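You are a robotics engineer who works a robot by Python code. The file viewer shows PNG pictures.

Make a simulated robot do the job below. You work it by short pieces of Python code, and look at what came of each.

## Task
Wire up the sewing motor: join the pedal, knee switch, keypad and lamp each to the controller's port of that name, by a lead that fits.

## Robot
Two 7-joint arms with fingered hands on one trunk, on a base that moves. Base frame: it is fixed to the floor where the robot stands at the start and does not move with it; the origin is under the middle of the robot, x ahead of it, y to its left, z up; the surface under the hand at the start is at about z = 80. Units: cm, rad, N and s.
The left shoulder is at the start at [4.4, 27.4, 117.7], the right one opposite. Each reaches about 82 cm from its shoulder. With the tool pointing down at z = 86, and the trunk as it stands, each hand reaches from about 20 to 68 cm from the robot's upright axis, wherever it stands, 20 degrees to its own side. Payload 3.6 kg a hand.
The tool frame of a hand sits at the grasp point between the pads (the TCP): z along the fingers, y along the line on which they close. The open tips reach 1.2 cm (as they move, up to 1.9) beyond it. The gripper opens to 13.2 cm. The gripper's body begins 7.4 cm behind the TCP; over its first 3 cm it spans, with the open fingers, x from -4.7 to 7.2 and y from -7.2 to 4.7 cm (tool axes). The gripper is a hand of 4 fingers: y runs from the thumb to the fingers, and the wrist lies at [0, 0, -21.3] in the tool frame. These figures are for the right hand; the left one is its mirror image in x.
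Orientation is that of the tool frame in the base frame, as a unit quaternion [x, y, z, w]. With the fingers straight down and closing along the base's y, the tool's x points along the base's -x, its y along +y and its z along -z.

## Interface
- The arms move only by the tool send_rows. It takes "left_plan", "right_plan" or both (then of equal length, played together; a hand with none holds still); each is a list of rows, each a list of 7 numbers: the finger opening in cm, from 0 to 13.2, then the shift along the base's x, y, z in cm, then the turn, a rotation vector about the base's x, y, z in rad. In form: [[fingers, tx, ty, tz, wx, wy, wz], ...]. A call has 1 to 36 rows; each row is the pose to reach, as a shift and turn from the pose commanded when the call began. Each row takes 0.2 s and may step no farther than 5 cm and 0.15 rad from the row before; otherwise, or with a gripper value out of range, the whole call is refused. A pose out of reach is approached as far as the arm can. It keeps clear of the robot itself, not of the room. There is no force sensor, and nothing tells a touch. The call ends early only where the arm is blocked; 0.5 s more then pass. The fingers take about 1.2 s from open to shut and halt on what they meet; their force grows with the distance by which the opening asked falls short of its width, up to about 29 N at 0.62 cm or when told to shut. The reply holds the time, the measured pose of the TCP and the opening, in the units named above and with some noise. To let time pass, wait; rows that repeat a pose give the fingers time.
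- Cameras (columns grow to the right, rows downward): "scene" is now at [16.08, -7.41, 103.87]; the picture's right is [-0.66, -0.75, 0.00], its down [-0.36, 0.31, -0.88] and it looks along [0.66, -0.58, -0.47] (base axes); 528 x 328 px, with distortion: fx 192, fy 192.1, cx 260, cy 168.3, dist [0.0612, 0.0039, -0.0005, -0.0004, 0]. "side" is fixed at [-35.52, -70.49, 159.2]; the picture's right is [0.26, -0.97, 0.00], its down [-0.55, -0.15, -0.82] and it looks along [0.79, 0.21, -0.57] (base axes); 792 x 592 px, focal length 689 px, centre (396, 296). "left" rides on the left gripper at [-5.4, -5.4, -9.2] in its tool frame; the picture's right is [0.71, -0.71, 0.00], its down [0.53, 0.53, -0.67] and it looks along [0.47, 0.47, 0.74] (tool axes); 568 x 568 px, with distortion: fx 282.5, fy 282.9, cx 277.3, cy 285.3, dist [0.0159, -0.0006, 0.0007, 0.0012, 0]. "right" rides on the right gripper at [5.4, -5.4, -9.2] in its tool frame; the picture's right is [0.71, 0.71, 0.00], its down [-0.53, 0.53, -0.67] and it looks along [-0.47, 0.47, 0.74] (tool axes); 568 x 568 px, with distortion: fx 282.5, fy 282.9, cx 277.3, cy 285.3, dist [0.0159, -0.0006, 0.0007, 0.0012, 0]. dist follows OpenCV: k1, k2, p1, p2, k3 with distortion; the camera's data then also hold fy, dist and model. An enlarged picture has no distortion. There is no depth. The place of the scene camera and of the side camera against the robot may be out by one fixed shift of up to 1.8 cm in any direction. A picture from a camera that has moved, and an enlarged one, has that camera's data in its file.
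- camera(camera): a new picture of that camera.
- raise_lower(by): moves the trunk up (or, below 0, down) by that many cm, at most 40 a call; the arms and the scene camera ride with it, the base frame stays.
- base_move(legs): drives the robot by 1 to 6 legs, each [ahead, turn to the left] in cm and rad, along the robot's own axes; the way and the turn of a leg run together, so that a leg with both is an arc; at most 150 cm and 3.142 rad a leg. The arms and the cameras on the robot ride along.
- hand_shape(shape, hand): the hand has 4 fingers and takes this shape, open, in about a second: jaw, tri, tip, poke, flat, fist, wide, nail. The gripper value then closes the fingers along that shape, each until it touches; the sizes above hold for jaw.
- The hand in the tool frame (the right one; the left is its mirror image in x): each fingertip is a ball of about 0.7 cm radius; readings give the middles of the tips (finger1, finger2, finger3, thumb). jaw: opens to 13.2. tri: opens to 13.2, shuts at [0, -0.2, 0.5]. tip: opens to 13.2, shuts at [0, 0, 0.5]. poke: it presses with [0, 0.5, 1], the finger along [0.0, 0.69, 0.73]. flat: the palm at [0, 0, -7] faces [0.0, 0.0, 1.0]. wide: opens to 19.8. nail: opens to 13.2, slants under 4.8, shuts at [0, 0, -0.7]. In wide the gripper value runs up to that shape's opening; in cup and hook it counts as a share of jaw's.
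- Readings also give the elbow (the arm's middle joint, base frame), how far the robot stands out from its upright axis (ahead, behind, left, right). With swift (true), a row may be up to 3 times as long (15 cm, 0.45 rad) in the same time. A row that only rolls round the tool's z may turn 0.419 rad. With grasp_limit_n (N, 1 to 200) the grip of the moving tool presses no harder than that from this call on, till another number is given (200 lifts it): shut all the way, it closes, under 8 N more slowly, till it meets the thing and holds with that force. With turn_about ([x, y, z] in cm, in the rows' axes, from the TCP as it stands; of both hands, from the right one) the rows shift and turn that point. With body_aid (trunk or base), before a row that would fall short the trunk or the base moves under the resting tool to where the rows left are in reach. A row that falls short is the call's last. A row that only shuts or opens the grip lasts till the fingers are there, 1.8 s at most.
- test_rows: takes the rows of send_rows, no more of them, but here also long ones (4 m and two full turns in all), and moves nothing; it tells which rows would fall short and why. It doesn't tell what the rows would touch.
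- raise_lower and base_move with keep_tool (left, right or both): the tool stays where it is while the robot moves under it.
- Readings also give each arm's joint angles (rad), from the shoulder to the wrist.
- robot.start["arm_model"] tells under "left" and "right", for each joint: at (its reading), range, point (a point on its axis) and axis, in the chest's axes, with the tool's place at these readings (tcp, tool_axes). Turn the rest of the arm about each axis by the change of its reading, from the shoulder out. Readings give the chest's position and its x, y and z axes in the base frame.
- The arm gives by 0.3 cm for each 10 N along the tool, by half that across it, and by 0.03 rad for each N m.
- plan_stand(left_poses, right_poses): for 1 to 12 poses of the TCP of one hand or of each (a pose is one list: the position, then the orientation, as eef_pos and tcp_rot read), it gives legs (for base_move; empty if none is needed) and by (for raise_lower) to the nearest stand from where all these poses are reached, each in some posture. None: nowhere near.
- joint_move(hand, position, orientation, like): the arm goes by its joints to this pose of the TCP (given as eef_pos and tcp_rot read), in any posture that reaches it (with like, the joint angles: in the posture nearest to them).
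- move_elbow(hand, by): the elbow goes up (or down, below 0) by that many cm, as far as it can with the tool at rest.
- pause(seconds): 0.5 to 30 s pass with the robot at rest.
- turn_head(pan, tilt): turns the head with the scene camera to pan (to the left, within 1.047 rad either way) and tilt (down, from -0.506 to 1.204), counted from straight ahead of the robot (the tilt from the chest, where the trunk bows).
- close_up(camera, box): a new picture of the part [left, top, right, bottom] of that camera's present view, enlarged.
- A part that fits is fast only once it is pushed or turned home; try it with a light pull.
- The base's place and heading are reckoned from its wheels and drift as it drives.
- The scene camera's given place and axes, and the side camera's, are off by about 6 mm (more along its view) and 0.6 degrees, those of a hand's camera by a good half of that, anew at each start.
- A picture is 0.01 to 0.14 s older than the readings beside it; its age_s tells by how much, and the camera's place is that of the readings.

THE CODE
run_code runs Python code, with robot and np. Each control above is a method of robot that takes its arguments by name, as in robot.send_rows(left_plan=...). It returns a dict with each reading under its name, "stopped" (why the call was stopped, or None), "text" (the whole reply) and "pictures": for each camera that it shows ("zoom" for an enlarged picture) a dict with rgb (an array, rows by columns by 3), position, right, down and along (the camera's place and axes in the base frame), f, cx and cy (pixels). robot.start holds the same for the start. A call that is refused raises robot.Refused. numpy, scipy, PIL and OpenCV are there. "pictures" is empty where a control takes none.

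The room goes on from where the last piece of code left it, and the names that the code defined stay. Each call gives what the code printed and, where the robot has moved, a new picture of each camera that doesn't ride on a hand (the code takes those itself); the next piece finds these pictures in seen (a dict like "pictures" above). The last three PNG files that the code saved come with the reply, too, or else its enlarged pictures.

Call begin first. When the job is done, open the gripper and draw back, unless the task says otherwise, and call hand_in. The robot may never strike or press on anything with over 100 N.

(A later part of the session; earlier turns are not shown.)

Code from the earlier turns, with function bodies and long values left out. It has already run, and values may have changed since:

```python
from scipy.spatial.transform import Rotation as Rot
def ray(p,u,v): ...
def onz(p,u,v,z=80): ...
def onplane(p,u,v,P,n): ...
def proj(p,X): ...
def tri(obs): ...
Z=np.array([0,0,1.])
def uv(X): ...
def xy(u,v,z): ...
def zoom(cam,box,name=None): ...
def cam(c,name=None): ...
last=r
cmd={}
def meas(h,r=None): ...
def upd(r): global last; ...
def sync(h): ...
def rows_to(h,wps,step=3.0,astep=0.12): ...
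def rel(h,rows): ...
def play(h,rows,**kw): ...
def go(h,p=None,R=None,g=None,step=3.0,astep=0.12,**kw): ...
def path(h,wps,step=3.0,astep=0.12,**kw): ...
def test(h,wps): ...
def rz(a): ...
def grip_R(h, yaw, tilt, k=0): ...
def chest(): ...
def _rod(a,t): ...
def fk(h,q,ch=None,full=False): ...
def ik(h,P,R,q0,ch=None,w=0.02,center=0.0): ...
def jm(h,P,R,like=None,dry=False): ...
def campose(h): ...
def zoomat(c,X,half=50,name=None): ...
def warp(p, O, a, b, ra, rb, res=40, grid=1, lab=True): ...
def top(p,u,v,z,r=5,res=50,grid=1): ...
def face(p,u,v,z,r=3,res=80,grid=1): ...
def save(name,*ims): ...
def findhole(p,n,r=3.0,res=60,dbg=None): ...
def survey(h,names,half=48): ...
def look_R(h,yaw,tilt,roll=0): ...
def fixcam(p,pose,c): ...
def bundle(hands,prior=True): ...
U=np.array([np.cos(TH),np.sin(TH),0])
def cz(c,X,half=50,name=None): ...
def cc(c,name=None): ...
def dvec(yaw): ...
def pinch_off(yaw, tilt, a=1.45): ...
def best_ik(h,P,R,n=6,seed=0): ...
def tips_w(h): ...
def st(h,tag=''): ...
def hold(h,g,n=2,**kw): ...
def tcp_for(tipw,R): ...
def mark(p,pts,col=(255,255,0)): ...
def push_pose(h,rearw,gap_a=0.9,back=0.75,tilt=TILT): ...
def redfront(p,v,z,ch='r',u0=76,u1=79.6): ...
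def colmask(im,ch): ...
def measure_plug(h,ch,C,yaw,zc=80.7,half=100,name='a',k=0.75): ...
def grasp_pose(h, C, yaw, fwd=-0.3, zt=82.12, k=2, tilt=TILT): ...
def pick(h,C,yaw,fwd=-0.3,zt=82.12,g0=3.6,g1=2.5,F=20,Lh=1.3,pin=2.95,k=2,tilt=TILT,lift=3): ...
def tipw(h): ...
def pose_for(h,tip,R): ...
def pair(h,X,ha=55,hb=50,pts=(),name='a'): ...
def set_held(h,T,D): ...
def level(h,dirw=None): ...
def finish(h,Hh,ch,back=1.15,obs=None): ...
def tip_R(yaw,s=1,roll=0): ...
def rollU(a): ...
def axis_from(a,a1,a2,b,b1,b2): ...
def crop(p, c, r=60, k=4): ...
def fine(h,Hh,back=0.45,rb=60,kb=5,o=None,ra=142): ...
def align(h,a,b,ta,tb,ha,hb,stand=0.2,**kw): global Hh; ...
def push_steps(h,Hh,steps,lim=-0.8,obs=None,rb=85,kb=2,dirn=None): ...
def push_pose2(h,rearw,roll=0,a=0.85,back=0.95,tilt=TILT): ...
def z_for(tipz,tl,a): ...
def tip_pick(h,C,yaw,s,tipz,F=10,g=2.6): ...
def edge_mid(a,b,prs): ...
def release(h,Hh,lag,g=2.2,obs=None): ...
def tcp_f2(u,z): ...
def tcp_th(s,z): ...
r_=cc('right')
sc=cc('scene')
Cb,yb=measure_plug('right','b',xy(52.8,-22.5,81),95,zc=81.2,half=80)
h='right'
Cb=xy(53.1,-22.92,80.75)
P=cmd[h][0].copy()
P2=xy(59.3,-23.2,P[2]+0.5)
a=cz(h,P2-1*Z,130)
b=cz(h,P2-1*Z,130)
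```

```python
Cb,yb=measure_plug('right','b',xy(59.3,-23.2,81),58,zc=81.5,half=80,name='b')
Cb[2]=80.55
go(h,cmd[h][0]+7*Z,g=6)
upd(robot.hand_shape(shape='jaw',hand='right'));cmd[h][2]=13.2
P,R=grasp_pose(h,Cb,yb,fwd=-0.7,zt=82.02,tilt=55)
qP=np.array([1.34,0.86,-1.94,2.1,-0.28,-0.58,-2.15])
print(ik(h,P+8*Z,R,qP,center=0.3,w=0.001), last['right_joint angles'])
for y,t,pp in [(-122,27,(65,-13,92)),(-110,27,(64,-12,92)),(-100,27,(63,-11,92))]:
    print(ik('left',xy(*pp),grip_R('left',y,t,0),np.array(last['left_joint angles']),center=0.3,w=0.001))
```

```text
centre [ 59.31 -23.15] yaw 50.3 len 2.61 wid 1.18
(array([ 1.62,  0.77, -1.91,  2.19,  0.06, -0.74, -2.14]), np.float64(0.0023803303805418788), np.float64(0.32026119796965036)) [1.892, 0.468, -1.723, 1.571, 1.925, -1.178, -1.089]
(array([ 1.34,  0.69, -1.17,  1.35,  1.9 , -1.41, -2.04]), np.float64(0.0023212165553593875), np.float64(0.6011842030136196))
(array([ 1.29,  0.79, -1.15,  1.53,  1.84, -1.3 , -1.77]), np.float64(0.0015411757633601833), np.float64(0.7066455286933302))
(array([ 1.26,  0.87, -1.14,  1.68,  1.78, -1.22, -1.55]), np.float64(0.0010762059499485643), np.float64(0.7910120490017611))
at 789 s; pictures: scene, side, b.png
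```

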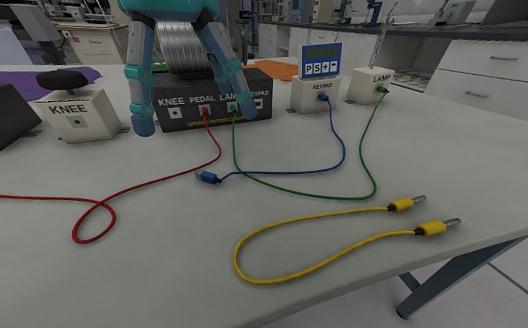

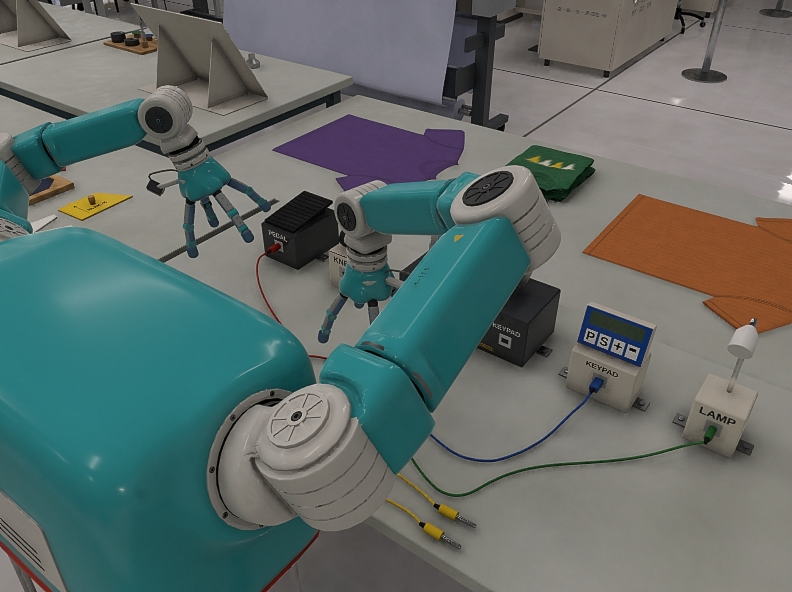

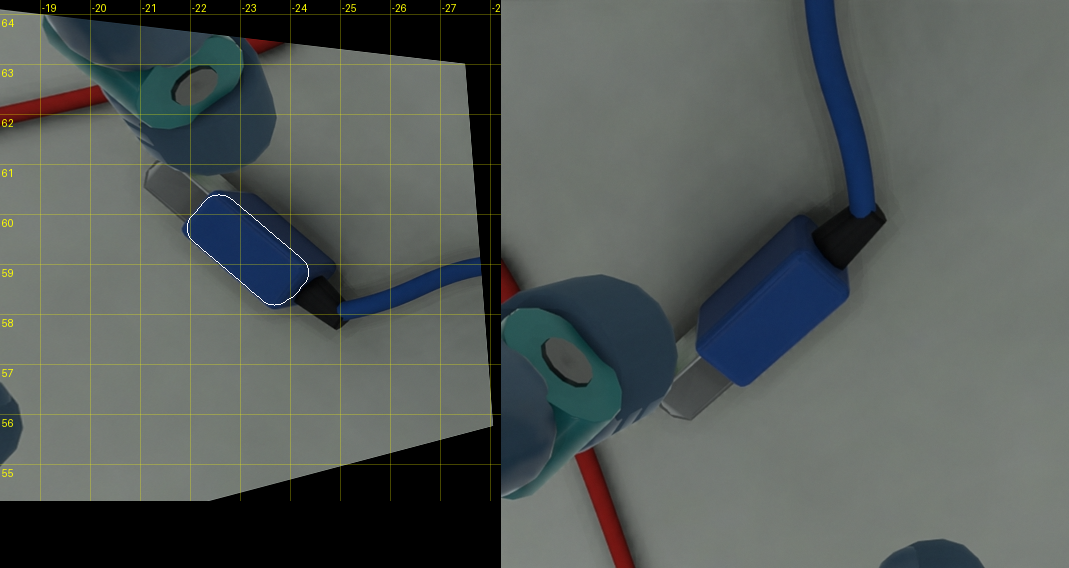

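```python
hold(h,6,2)
go(h,P+11*Z,R,6);go(h,P+4.5*Z,R,6);print(last['right_joint angles'])
go('left',xy(65,-10.5,93),grip_R('left',-115,27,0));upd(robot.pause(seconds=0.8));print(last['left_joint angles'])
Cb2,yb2=measure_plug('right','b',Cb,yb,zc=81.5,half=80,name='b')
l_=cz('left',Cb+2*Z,90);save('a',l_['rgb'],cc('left')['rgb'])
```

```text
[1.758, 0.627, -2.164, 2.143, -0.171, -0.782, -1.766]
[1.147, 0.67, -0.815, 1.445, 1.658, -1.604, -1.868]
centre [ 59.6  -23.12] yaw 49.9 len 2.55 wid 1.14
at 800 s; pictures: scene, side, b.png, a.png
```

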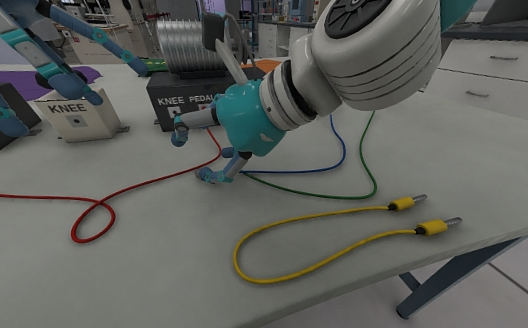

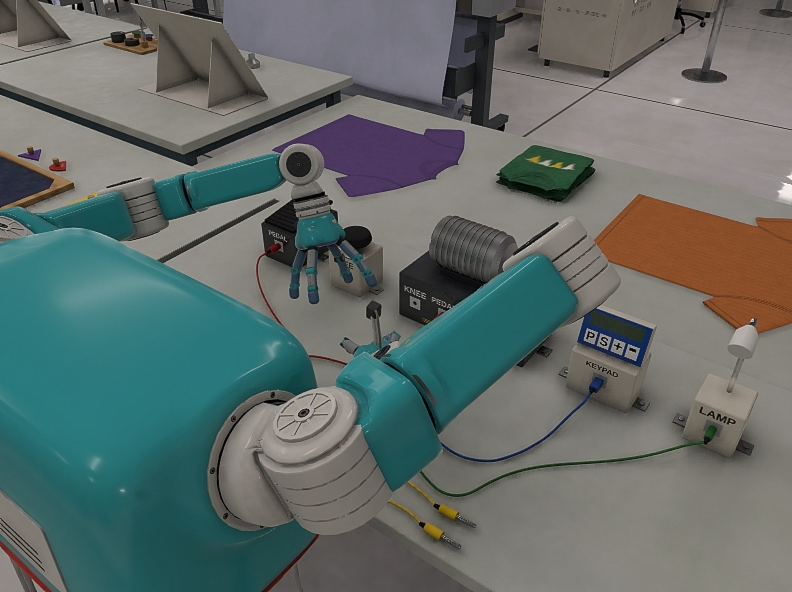

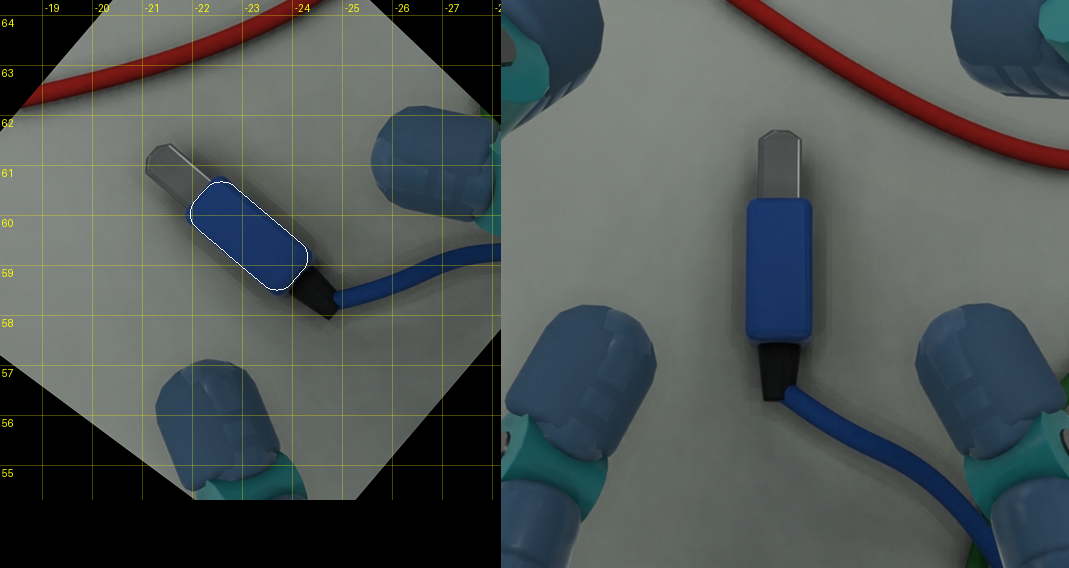

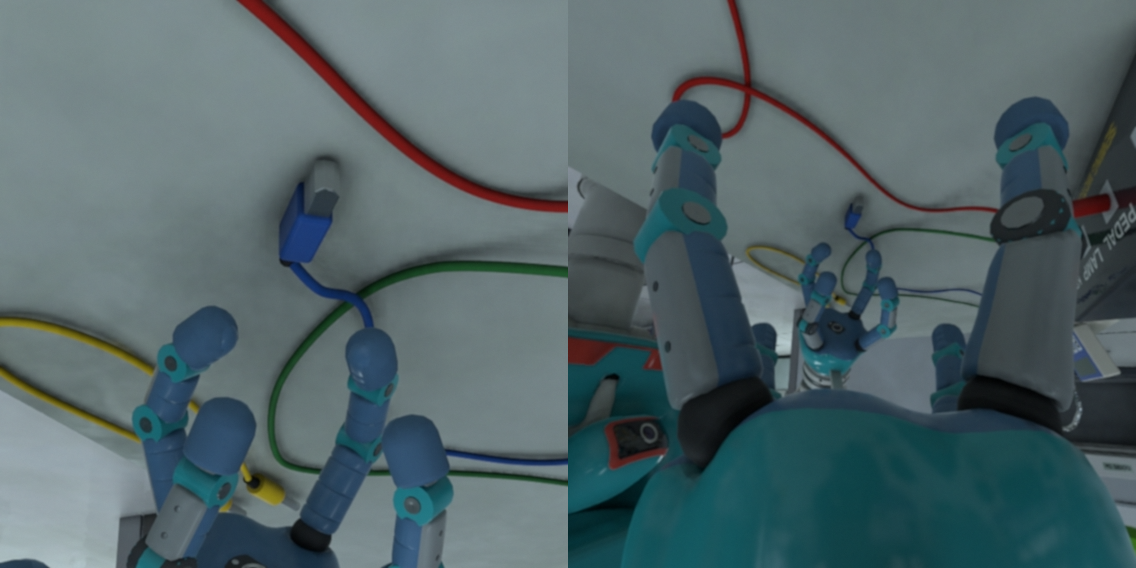

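```python
Cb=Cb2.copy();Cb[2]=80;yb=50
d_=dvec(yb);rt=dvec(yb-90)
hold(h,2.95,4,grasp_limit_n=30);upd(robot.pause(seconds=0.8));st(h)
TW=tips_w(h);print(TW)
tt=np.array(last['right_fingertips']);low=np.argsort(TW[:,2])[:2]
Pm,Rm=meas(h)
iA=max(low,key=lambda i:(Rm.apply(tt[i]))@rt);iB=[i for i in low if i!=iA][0]
tA,tB=tt[iA],tt[iB];print(iA,iB,tA,tB,np.linalg.norm(tA-tB))
def poseA(s,z,dy=0,rho=0,fwd=-0.5,tilt=55):
    # rho>0: left finger lower
    R=Rot.from_rotvec(-d_*np.radians(rho))*grip_R(h,yb+dy,tilt,2)
    A=Cb+fwd*d_+s*rt;A[2]=z
    return A-R.apply(tA),R
def AB():
    P,R=meas(h);tt=np.array(last['right_fingertips']);o=[]
    for i in (iA,iB):
        X=P+R.apply(tt[i])-Cb;o.append([X@d_,X@rt,X[2]+80])
    return np.array(o)
P,R=poseA(2.5,81.5,0,13);print(uv(P+R.apply(tA)),uv(P+R.apply(tB)))
go(h,*poseA(-1.6,83.5,-25),step=1.5);upd(robot.pause(seconds=0.8));st(h)
go(h,*poseA(-1.6,81.2,-25),step=0.8);upd(robot.pause(seconds=0.8));st(h);print(AB())
def look(n='a'):
    a=cz(h,Cb+0.5*Z+rt*0.7,80);b=cz('left',Cb+0.5*Z+rt*0.7,50);return np.hstack([a['rgb'],b['rgb'][::-1,::-1]])
save('a',look())
```

```text
err [ 0.06 -0.1   0.16] rot [-0.38  0.06 -0.28] gap 3.01 tips [[2.14, 0.03, 0.59], [0.03, 2.1, 0.54], [-2.07, 0.02, 0.48], [0.08, -2.17, 0.56]]
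[[ 61.1  -23.57  87.57]
 [ 59.96 -24.89  85.18]
 [ 57.66 -23.04  85.19]
 [ 58.81 -21.61  87.65]]
1 2 [0.03 2.1  0.54] [-2.07  0.02  0.48] 2.956349099818896
[ 61.19 -25.11  81.5 ] [ 58.95 -23.3   80.86]
 err [0.06 0.09 0.01] rot [-0.01  0.41 -0.09] gap 3.01 tips [[2.14, 0.03, 0.59], [0.03, 2.1, 0.54], [-2.07, 0.02, 0.48], [0.08, -2.17, 0.56]]
 err [0.02 0.12 0.03] rot [-0.01  0.41 -0.09] gap 3.01 tips [[2.14, 0.03, 0.59], [0.03, 2.1, 0.54], [-2.07, 0.02, 0.48], [0.08, -2.17, 0.56]]
[[-0.4  -1.66 81.23]
 [ 0.8  -4.37 81.26]]
at 806 s; pictures: scene, side, a.png
```

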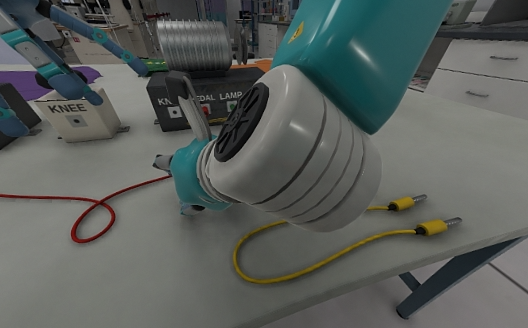

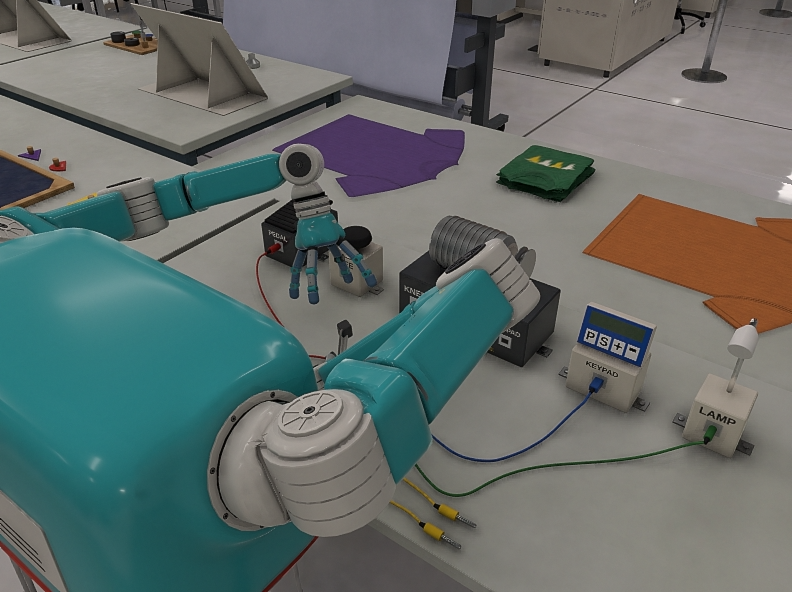

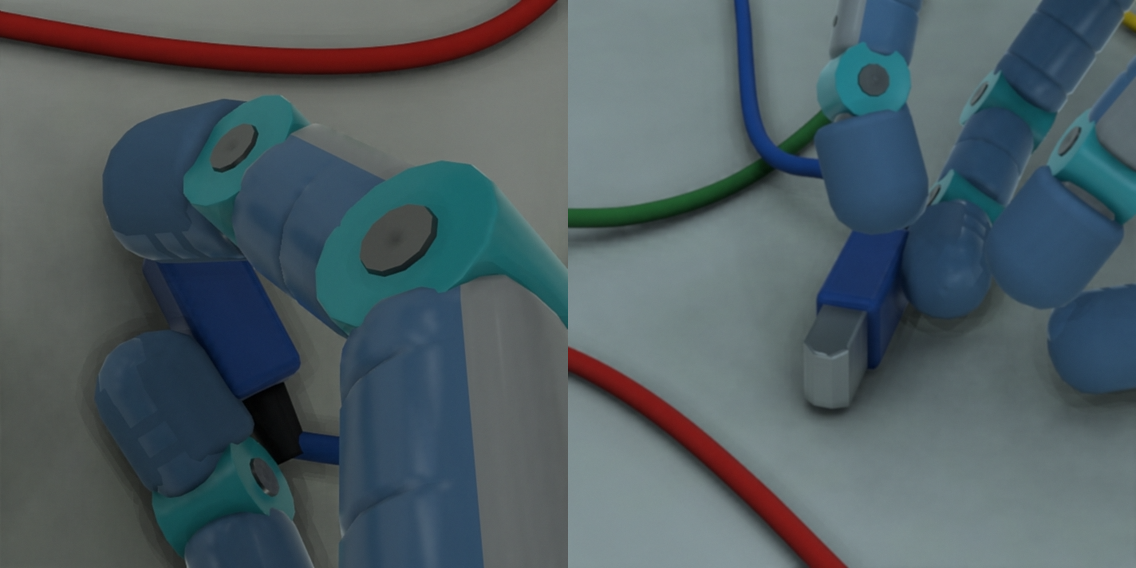

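```python
ims=[]
def lk():
    X=Cb+0.6*Z+rt*0.7;b=cz('left',X,48);return crop(b,proj(b,X),190,1)['rgb'][::-1,::-1]
for s_,z_ in [(-1.25,81.2),(-0.8,81.45),(-0.3,81.7),(0.1,81.85),(0.5,81.95),(0.9,82),(1.3,81.98),(1.7,81.88)]:
    go(h,*poseA(s_,z_,-25),step=0.25);upd(robot.pause(seconds=0.5));print(AB()[0]);ims.append(lk())
save('a',np.vstack([np.hstack(ims[:4]),np.hstack(ims[4:])]));save('b',look())
```

```text
[-0.59 -1.22 81.16]
[-0.57 -0.92 81.57]
[-0.64 -0.47 81.71]
[-0.45 -0.04 81.84]
[-0.4   0.33 81.89]
[-0.43  0.62 81.97]
[-0.57  1.18 81.93]
[-0.58  1.53 81.94]
at 817 s; pictures: scene, side, a.png, b.png
```

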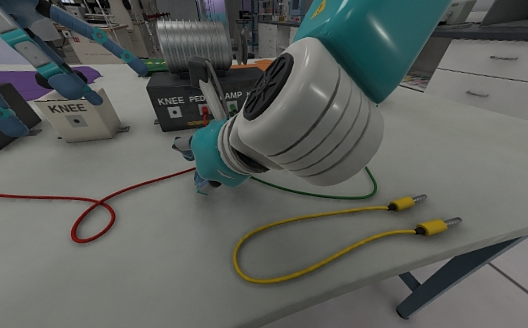

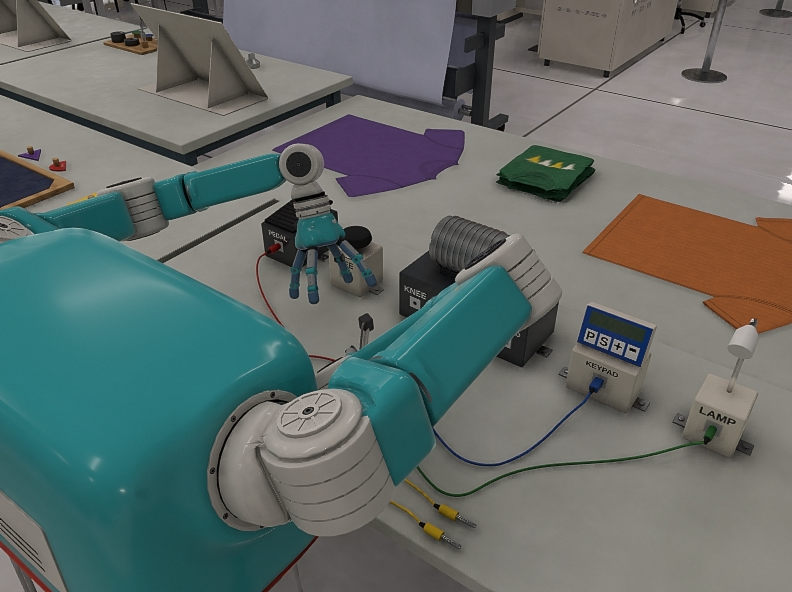

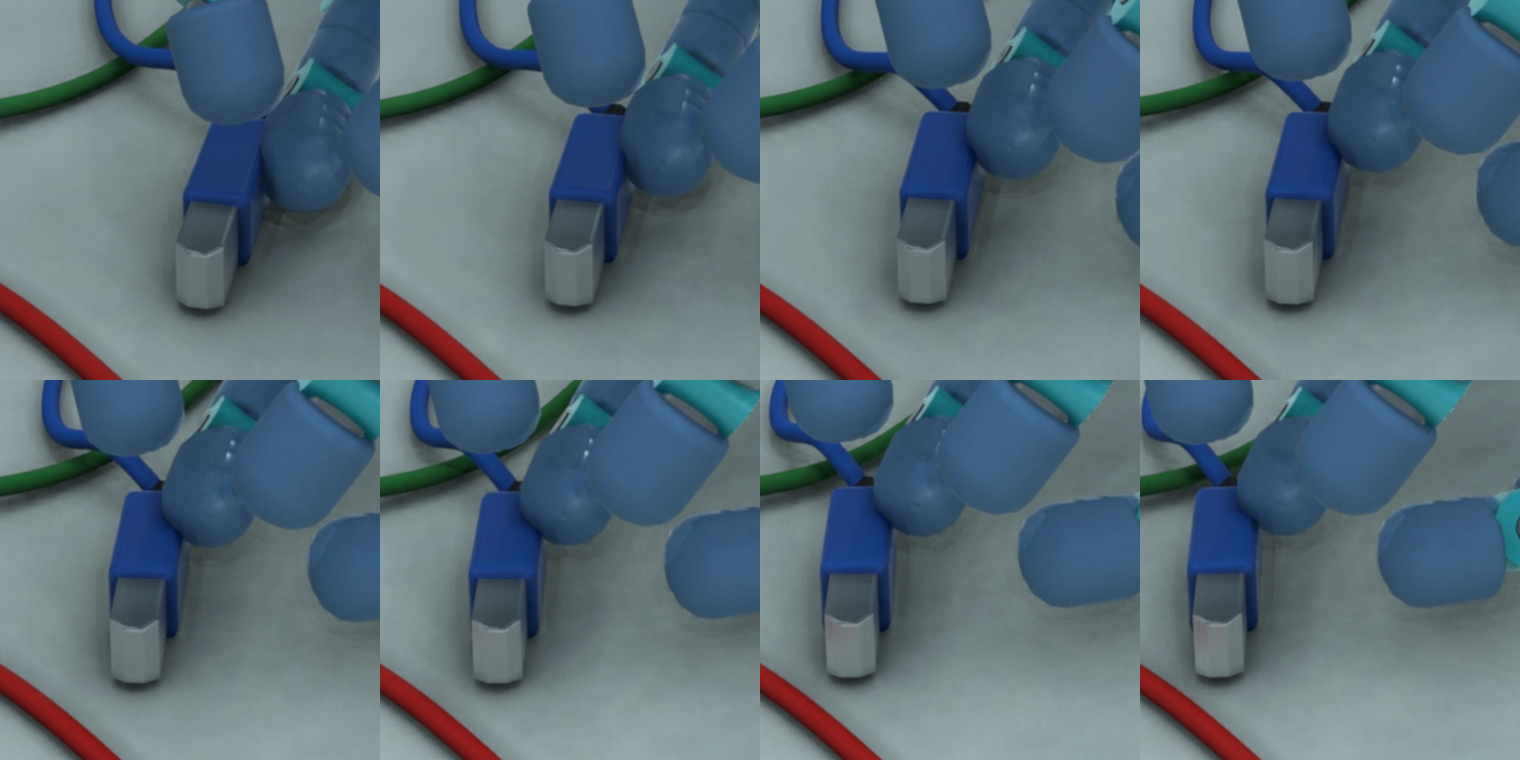

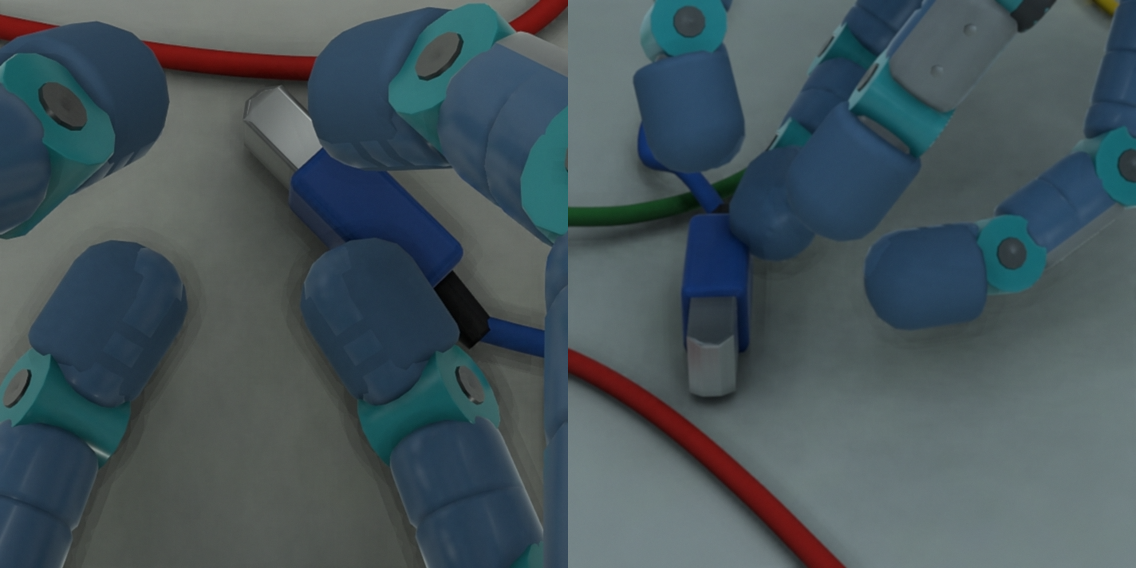

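```python
go(h,cmd[h][0]+3*Z-0.3*rt,step=1.0)
C_=Cb+2.7*rt
P,R=grasp_pose(h,C_,62,fwd=-0.7,zt=82.02,tilt=55)
go(h,P+4.5*Z,R,6);upd(robot.pause(seconds=0.8))
Cb2,yb2=measure_plug('right','b',C_,62,zc=81.5,half=80,name='b')
```

```text
centre [ 61.84 -24.57] yaw 68.0 len 2.56 wid 1.15
at 820 s; pictures: scene, side, b.png
```

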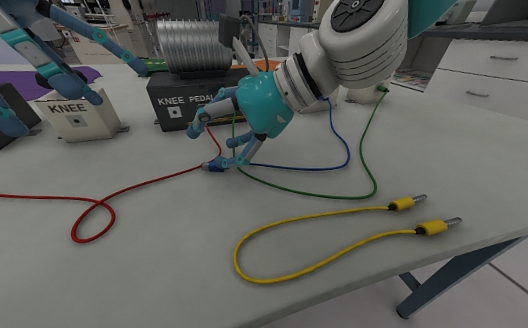

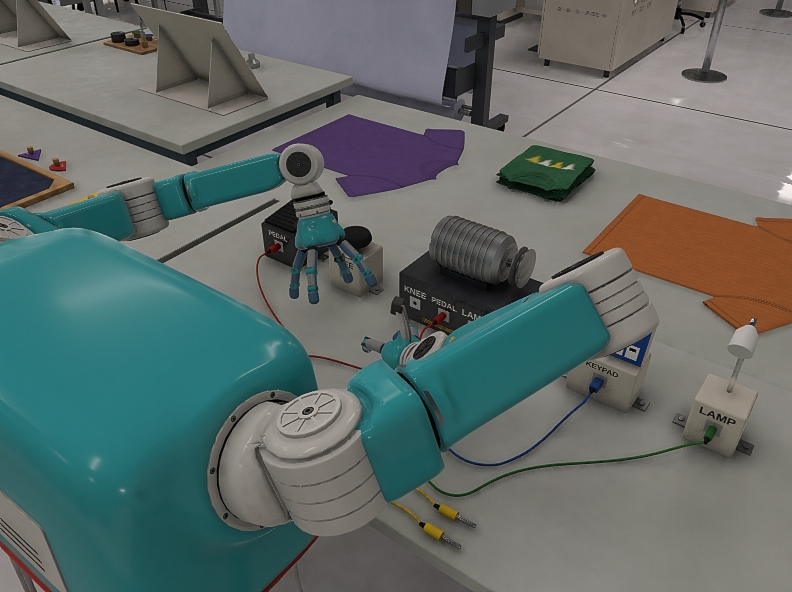

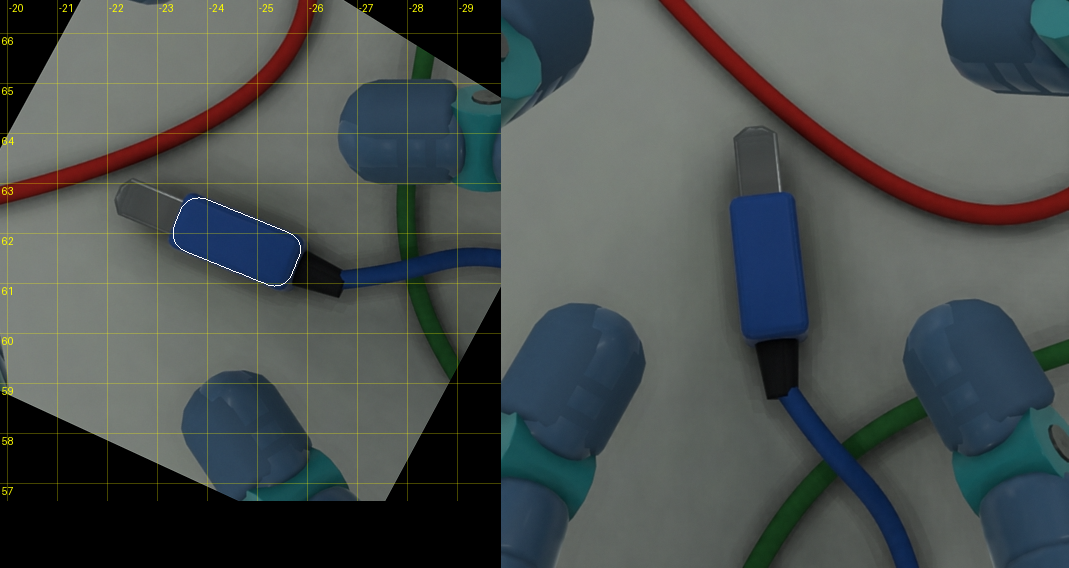

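```python
C_=Cb2.copy();C_[2]=80.75
pick(h,C_,68,fwd=-0.1,zt=82.3,g0=3.2,g1=2.5,F=8,pin=1.35,tilt=55,lift=0.7)
P=cmd[h][0].copy()
go(h,P+xy(56.5,-21.3,0)-xy(61.84,-24.57,0),step=0.8);upd(robot.pause(seconds=0.5))
go(h,cmd[h][0]-0.7*Z,step=0.3);upd(robot.pause(seconds=0.5));st(h)
hold(h,2.95,4,grasp_limit_n=30);upd(robot.pause(seconds=0.8))
go(h,cmd[h][0]+3.5*Z,g=5,step=1.0);upd(robot.pause(seconds=0.8))
Cb2,yb2=measure_plug('right','b',xy(56.5,-21.3,81),68,zc=81.5,half=80,name='b');print(last['right_joint angles'])
```

```text
pre err [ 0.04 -0.09  0.07] rot [-0.26  0.4  -0.02] gap 2.55 tips [[1.88, -0.02, 0.49], [0.07, 1.84, 0.5], [-1.89, 0.02, 0.45], [0.02, -1.93, 0.47]]
[83.18 81.06 81.01 83.22]
shut err [ 0.04 -0.08  0.07] rot [-0.12  0.36  0.02] gap 0.0 tips [[0.46, 0.06, 0.91], [0.05, 1.49, 0.49], [-1.39, 0.04, 0.5], [-0.01, -0.49, 0.61]]
up err [-0.13 -0.06  0.06] rot [-0.12  0.36  0.02] gap 0.0 tips [[0.46, 0.06, 0.91], [0.05, 1.49, 0.49], [-1.39, 0.04, 0.5], [-0.02, -0.51, 0.71]]
 err [-0.06  0.19  0.15] rot [-0.12  0.36  0.02] gap 0.0 tips [[0.46, 0.06, 0.91], [0.05, 1.49, 0.49], [-1.39, 0.04, 0.5], [-0.02, -0.51, 0.71]]
centre [ 56.65 -21.32] yaw 72.8 len 2.55 wid 1.15
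[1.693, 0.661, -2.112, 2.059, -0.401, -0.466, -1.813]
at 837 s; pictures: scene, side, a.png, b.png
```

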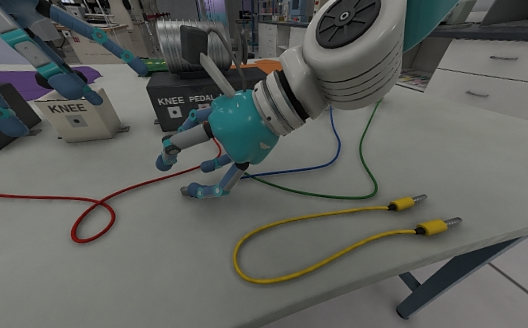

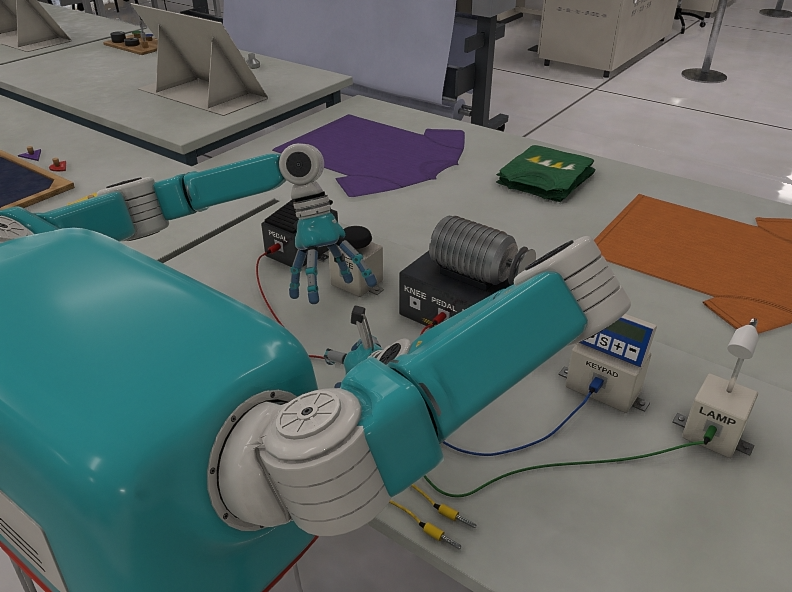

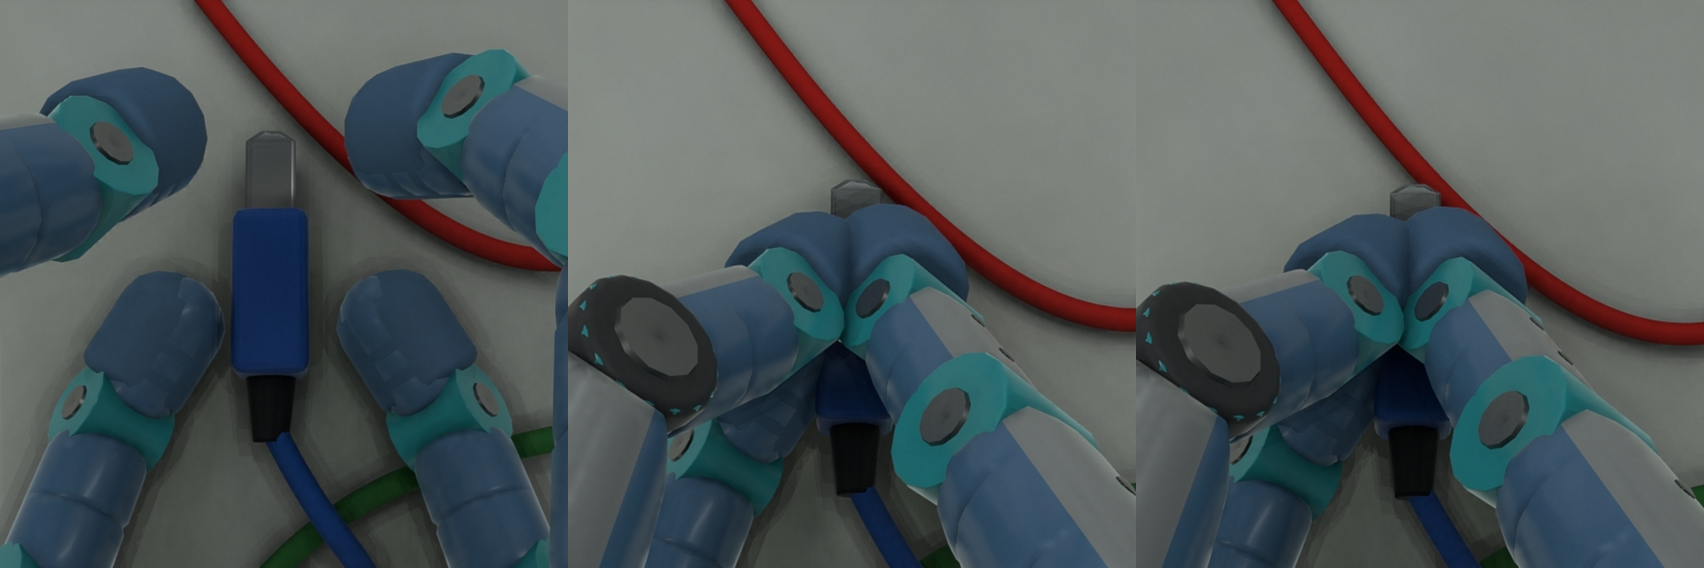

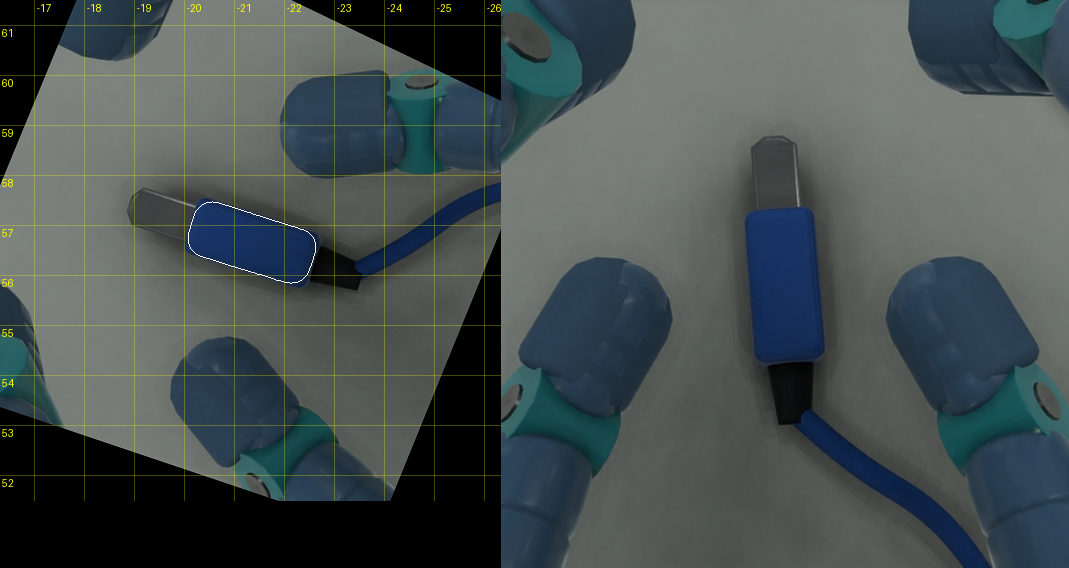

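```python
Cb=Cb2.copy();Cb[2]=80;yb=72.5
d_=dvec(yb);rt=dvec(yb-90)
hold(h,2.95,4,grasp_limit_n=30);upd(robot.pause(seconds=0.8))
tt=np.array(last['right_fingertips']);tA,tB=tt[iA],tt[iB];print(tA,tB,np.linalg.norm(tA-tB))
off=np.zeros(3)
def goA(s,z,dy=0,rho=0,fwd=-0.5,step=0.25,wait=0.5):
    P,R=poseA(s,z,dy,rho,fwd);go(h,P-off,R,step=step,astep=0.04);upd(robot.pause(seconds=wait));print(s,z,AB().round(2).tolist())
goA(0.05,82.8,step=0.8,wait=1.0)
off=(meas(h)[0]-cmd[h][0])*0.7;print(uv(off))
ims=[]
for s_,z_ in [(0.05,82.35),(0.05,82.08),(0.45,82.17),(0.88,82.22),(1.33,82.2),(1.75,82.06),(2.0,81.88),(2.15,81.74)]:
    goA(s_,z_);ims.append(lk())
save('a',np.vstack([np.hstack(ims[:4]),np.hstack(ims[4:])]));save('b',look())
```

```text
[-0.04  2.09  0.5 ] [-2.09 -0.01  0.49] 2.9347231555974744
0.05 82.8 [[-0.5, 0.21, 82.86], [-0.48, -2.73, 82.88]]
[ 0.1  -0.02  0.03]
0.05 82.35 [[-0.49, 0.07, 82.28], [-0.46, -2.87, 82.3]]
0.05 82.08 [[-0.53, -0.17, 82.28], [-0.59, -3.04, 82.23]]
0.45 82.17 [[-0.56, 0.48, 82.17], [-0.54, -2.52, 82.18]]
0.88 82.22 [[-0.32, 0.96, 82.09], [-0.41, -2.07, 82.23]]
1.33 82.2 [[-0.48, 1.13, 82.31], [-0.46, -1.83, 82.28]]
1.75 82.06 [[-0.55, 1.67, 82.05], [-0.53, -1.29, 82.02]]
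2.0 81.88 [[-0.57, 1.88, 82.04], [-0.56, -1.08, 82.01]]
2.15 81.74 [[-0.56, 2.06, 81.82], [-0.55, -0.9, 81.79]]
at 851 s; pictures: scene, side, a.png, b.png
```

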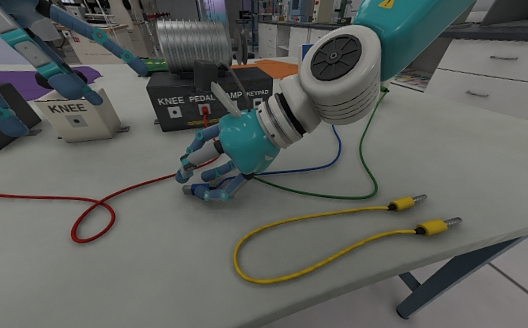

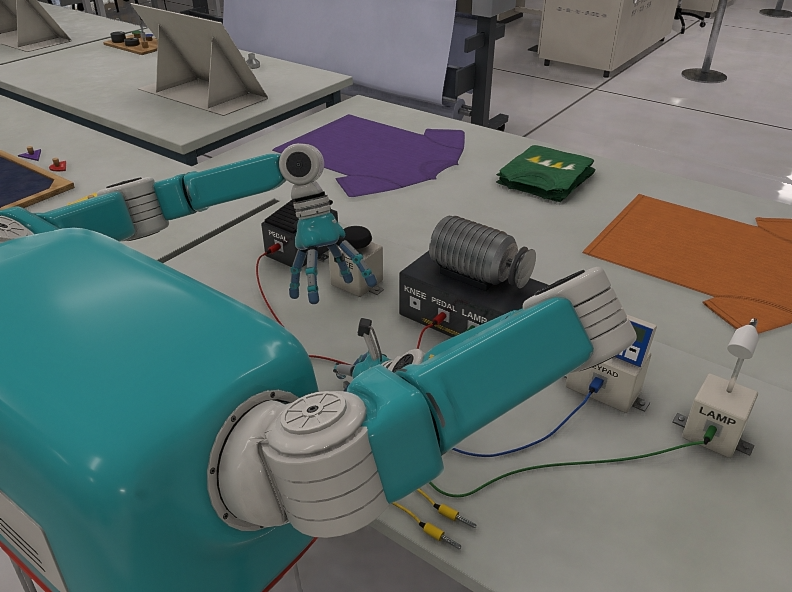

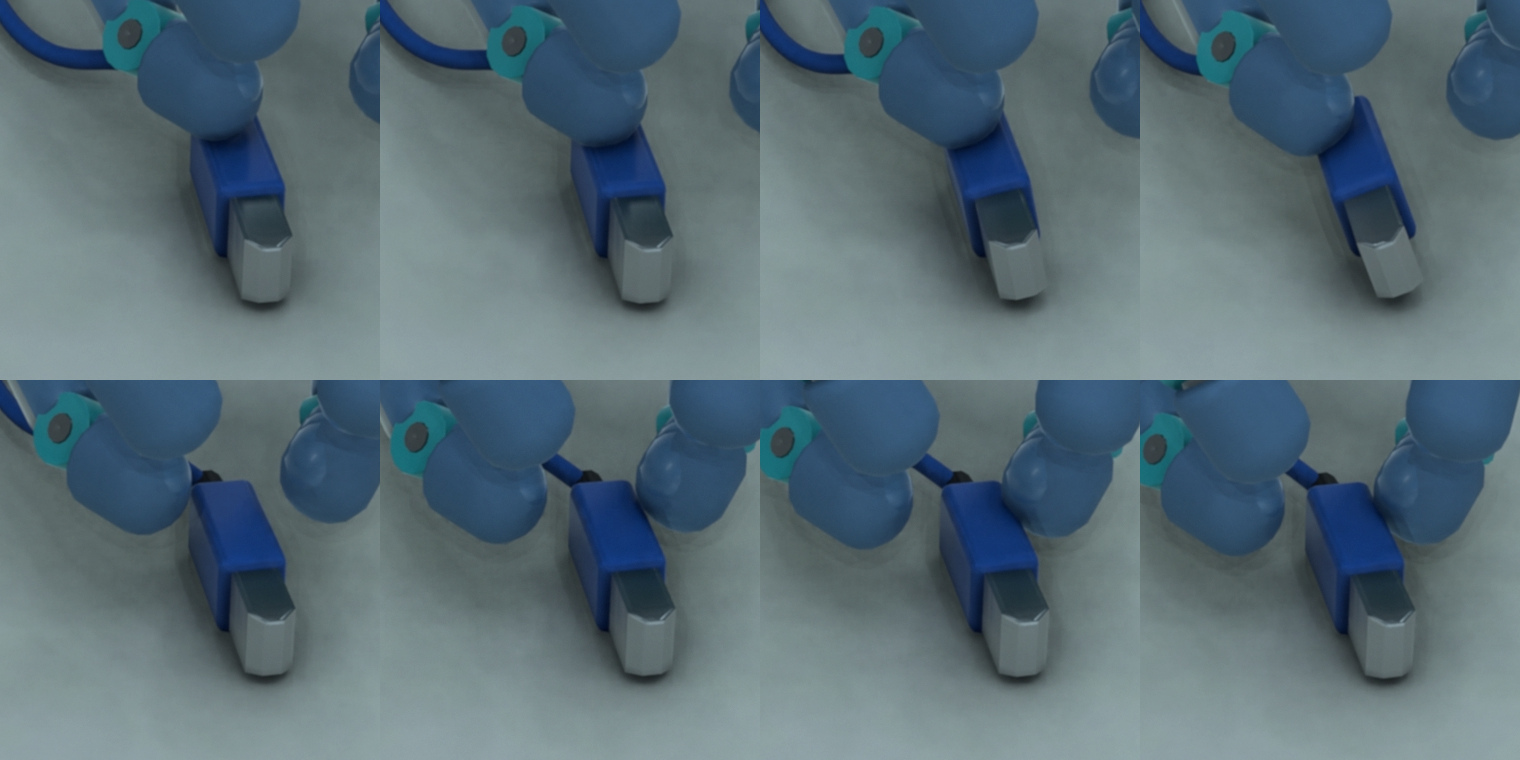

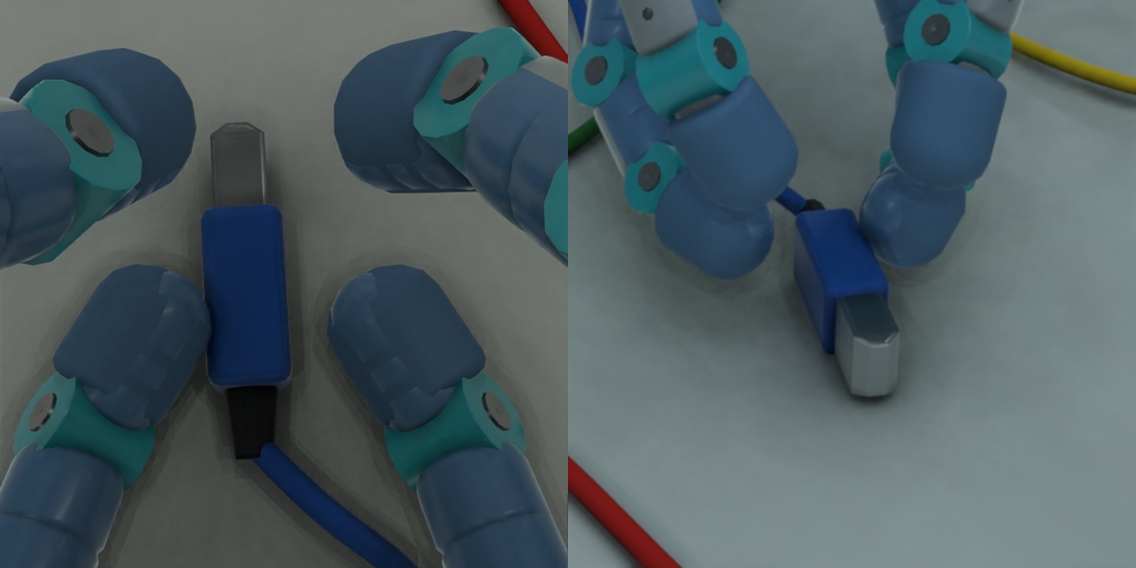

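```python
goA(2.0,83.2,step=0.7)
go(h,None,None,4.0);upd(robot.pause(seconds=0.6))
Cb2,yb2=measure_plug('right','b',Cb+0.3*rt,72,zc=81.5,half=80,name='b')
Cb=Cb2.copy();Cb[2]=80;yb=yb2;d_=dvec(yb);rt=dvec(yb-90)
hold(h,2.95,4,grasp_limit_n=30);upd(robot.pause(seconds=0.8))
tt=np.array(last['right_fingertips']);tA,tB=tt[iA],tt[iB]
off=np.zeros(3);goA(-0.25,82.8,step=0.8,wait=1.0);off=(meas(h)[0]-cmd[h][0])*0.7;print(uv(off))
goA(-0.25,82.3);ims=[lk()]
goA(-0.25,81.92);ims.append(lk())
def seqA(pts,g=None):
    rows=[]
    for p in pts:
        P,R=poseA(*p);rows.append((P-off,R,cmd[h][2] if g is None else g))
    play(h,rows);print(AB().round(2).tolist())
seqA([(0.0,81.98),(0.3,82.03),(0.6,82.06),(0.9,82.06),(1.2,82.0),(1.5,81.88),(1.75,81.74),(1.9,81.64)])
ims.append(lk());upd(robot.pause(seconds=0.5));ims.append(lk())
save('a',np.hstack(ims));save('b',look())
```

```text
2.0 83.2 [[-0.54, 1.92, 83.34], [-0.53, -1.04, 83.31]]
centre [ 56.88 -21.65] yaw 76.1 len 2.55 wid 1.14
-0.25 82.8 [[-0.42, -0.34, 82.93], [-0.46, -3.26, 82.92]]
[-0.05  0.07  0.09]
-0.25 82.3 [[-0.43, -0.23, 82.24], [-0.47, -3.15, 82.22]]
-0.25 81.92 [[-0.56, -0.32, 82.29], [-0.66, -3.12, 82.14]]
[[-0.64, 2.08, 81.38], [-0.66, -0.92, 81.43]]
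at 864 s; pictures: scene, side, a.png, b.png
```

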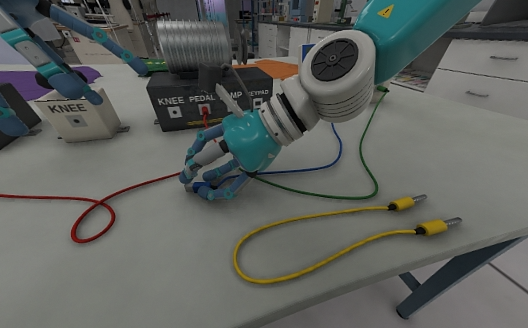

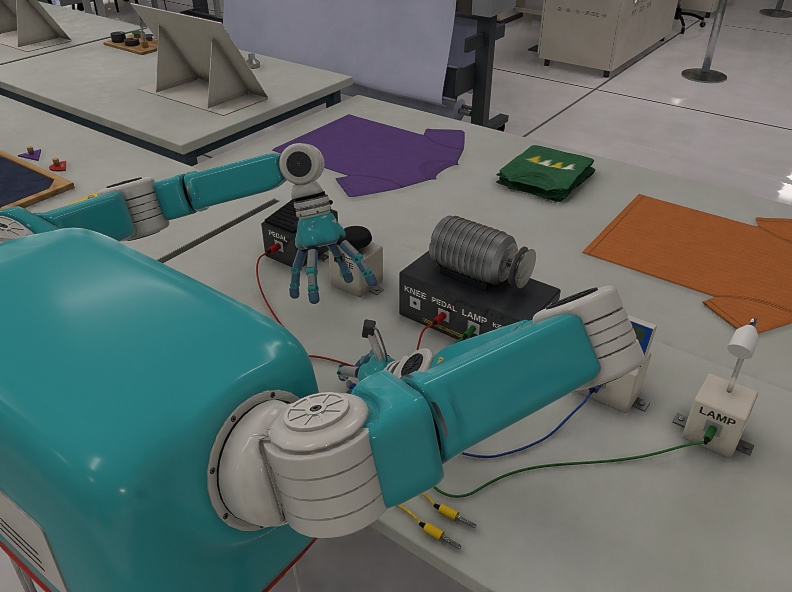

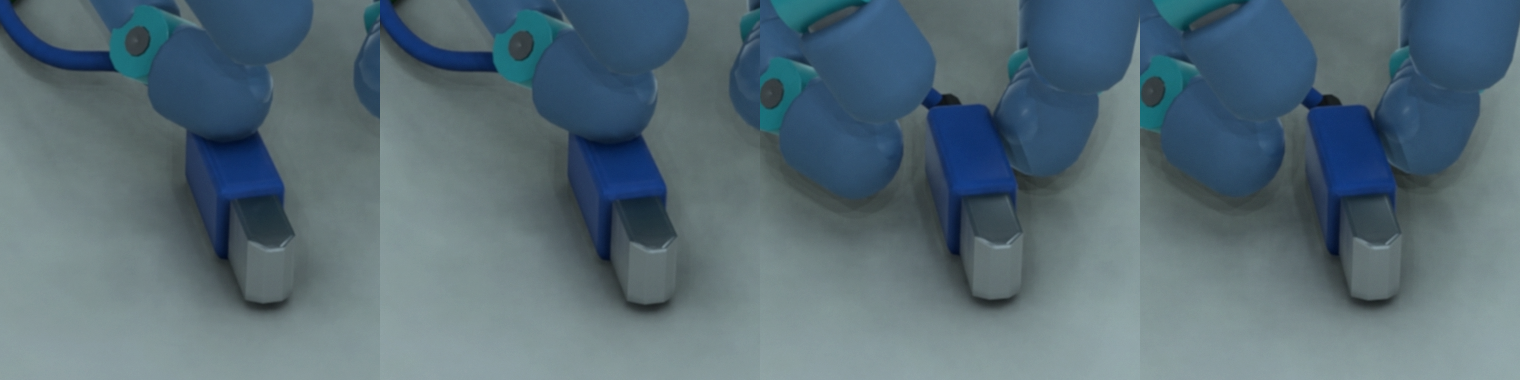

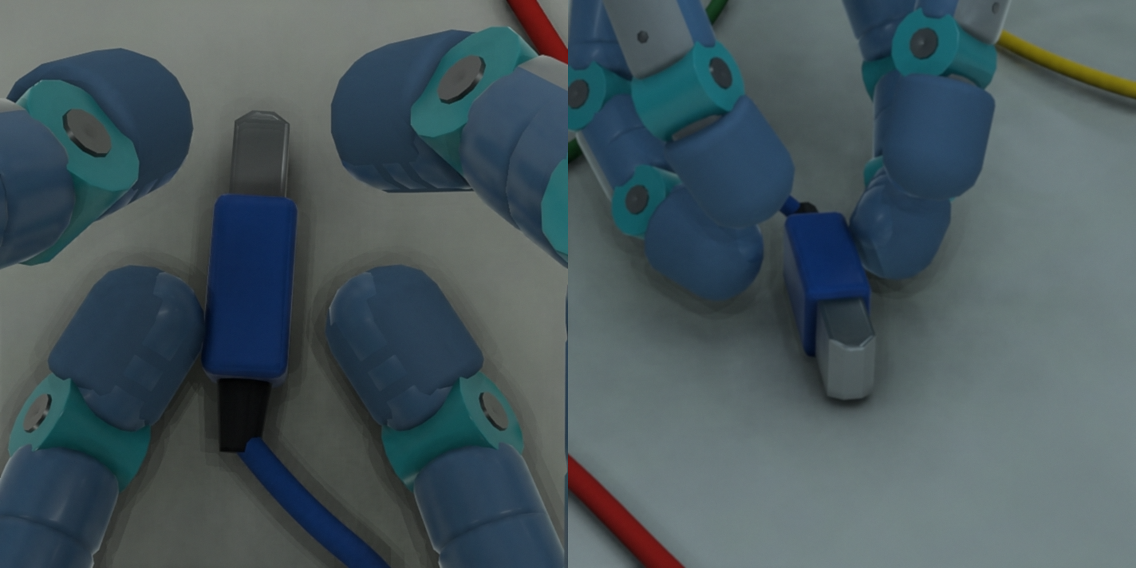

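```python
def remeasure():
    global Cb,yb,d_,rt,tA,tB,off
    go(h,cmd[h][0]+(83.4-AB()[0][2])*Z,step=0.7)
    P,R=poseA(1.7,83.4);go(h,P,R,4.0);upd(robot.pause(seconds=0.6))
    Cb2,yb2=measure_plug('right','b',Cb+0.3*rt,yb,zc=81.5,half=80,name='b')
    Cb=Cb2.copy();Cb[2]=80;yb=yb2;d_=dvec(yb);rt=dvec(yb-90)
    hold(h,2.95,4,grasp_limit_n=30);upd(robot.pause(seconds=0.8))
    tt=np.array(last['right_fingertips']);tA,tB=tt[iA],tt[iB];off=np.zeros(3)
remeasure()
goA(-0.3,82.8,step=0.8,wait=1.0);off=(meas(h)[0]-cmd[h][0])*0.7;print(uv(off))
goA(-0.3,82.3);ims=[]
for p in [(-0.3,82.08),(-0.05,82.1),(0.2,82.13),(0.45,82.16),(0.7,82.17),(0.95,82.15),(1.2,82.08),(1.4,82.0)]:
    seqA([p,p]);ims.append(lk())
save('a',np.vstack([np.hstack(ims[:4]),np.hstack(ims[4:])]));save('b',look())
```

```text
centre [ 57.22 -21.81] yaw 72.0 len 2.52 wid 1.13
-0.3 82.8 [[-0.43, -0.36, 82.84], [-0.31, -3.39, 82.93]]
[-0.02  0.06  0.03]
-0.3 82.3 [[-0.53, -0.25, 82.36], [-0.41, -3.29, 82.45]]
[[-0.61, -0.36, 82.2], [-0.48, -3.4, 82.29]]
[[-0.56, -0.0, 82.27], [-0.43, -3.03, 82.36]]
[[-0.54, 0.12, 82.3], [-0.42, -2.92, 82.39]]
[[-0.53, 0.45, 82.32], [-0.4, -2.58, 82.41]]
[[-0.66, 0.7, 82.25], [-0.54, -2.33, 82.34]]
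[[-0.56, 0.88, 82.12], [-0.43, -2.15, 82.21]]
[[-0.47, 1.2, 82.02], [-0.34, -1.83, 82.11]]
[[-0.7, 1.44, 82.01], [-0.57, -1.59, 82.1]]
at 876 s; pictures: scene, side, a.png, b.png
```

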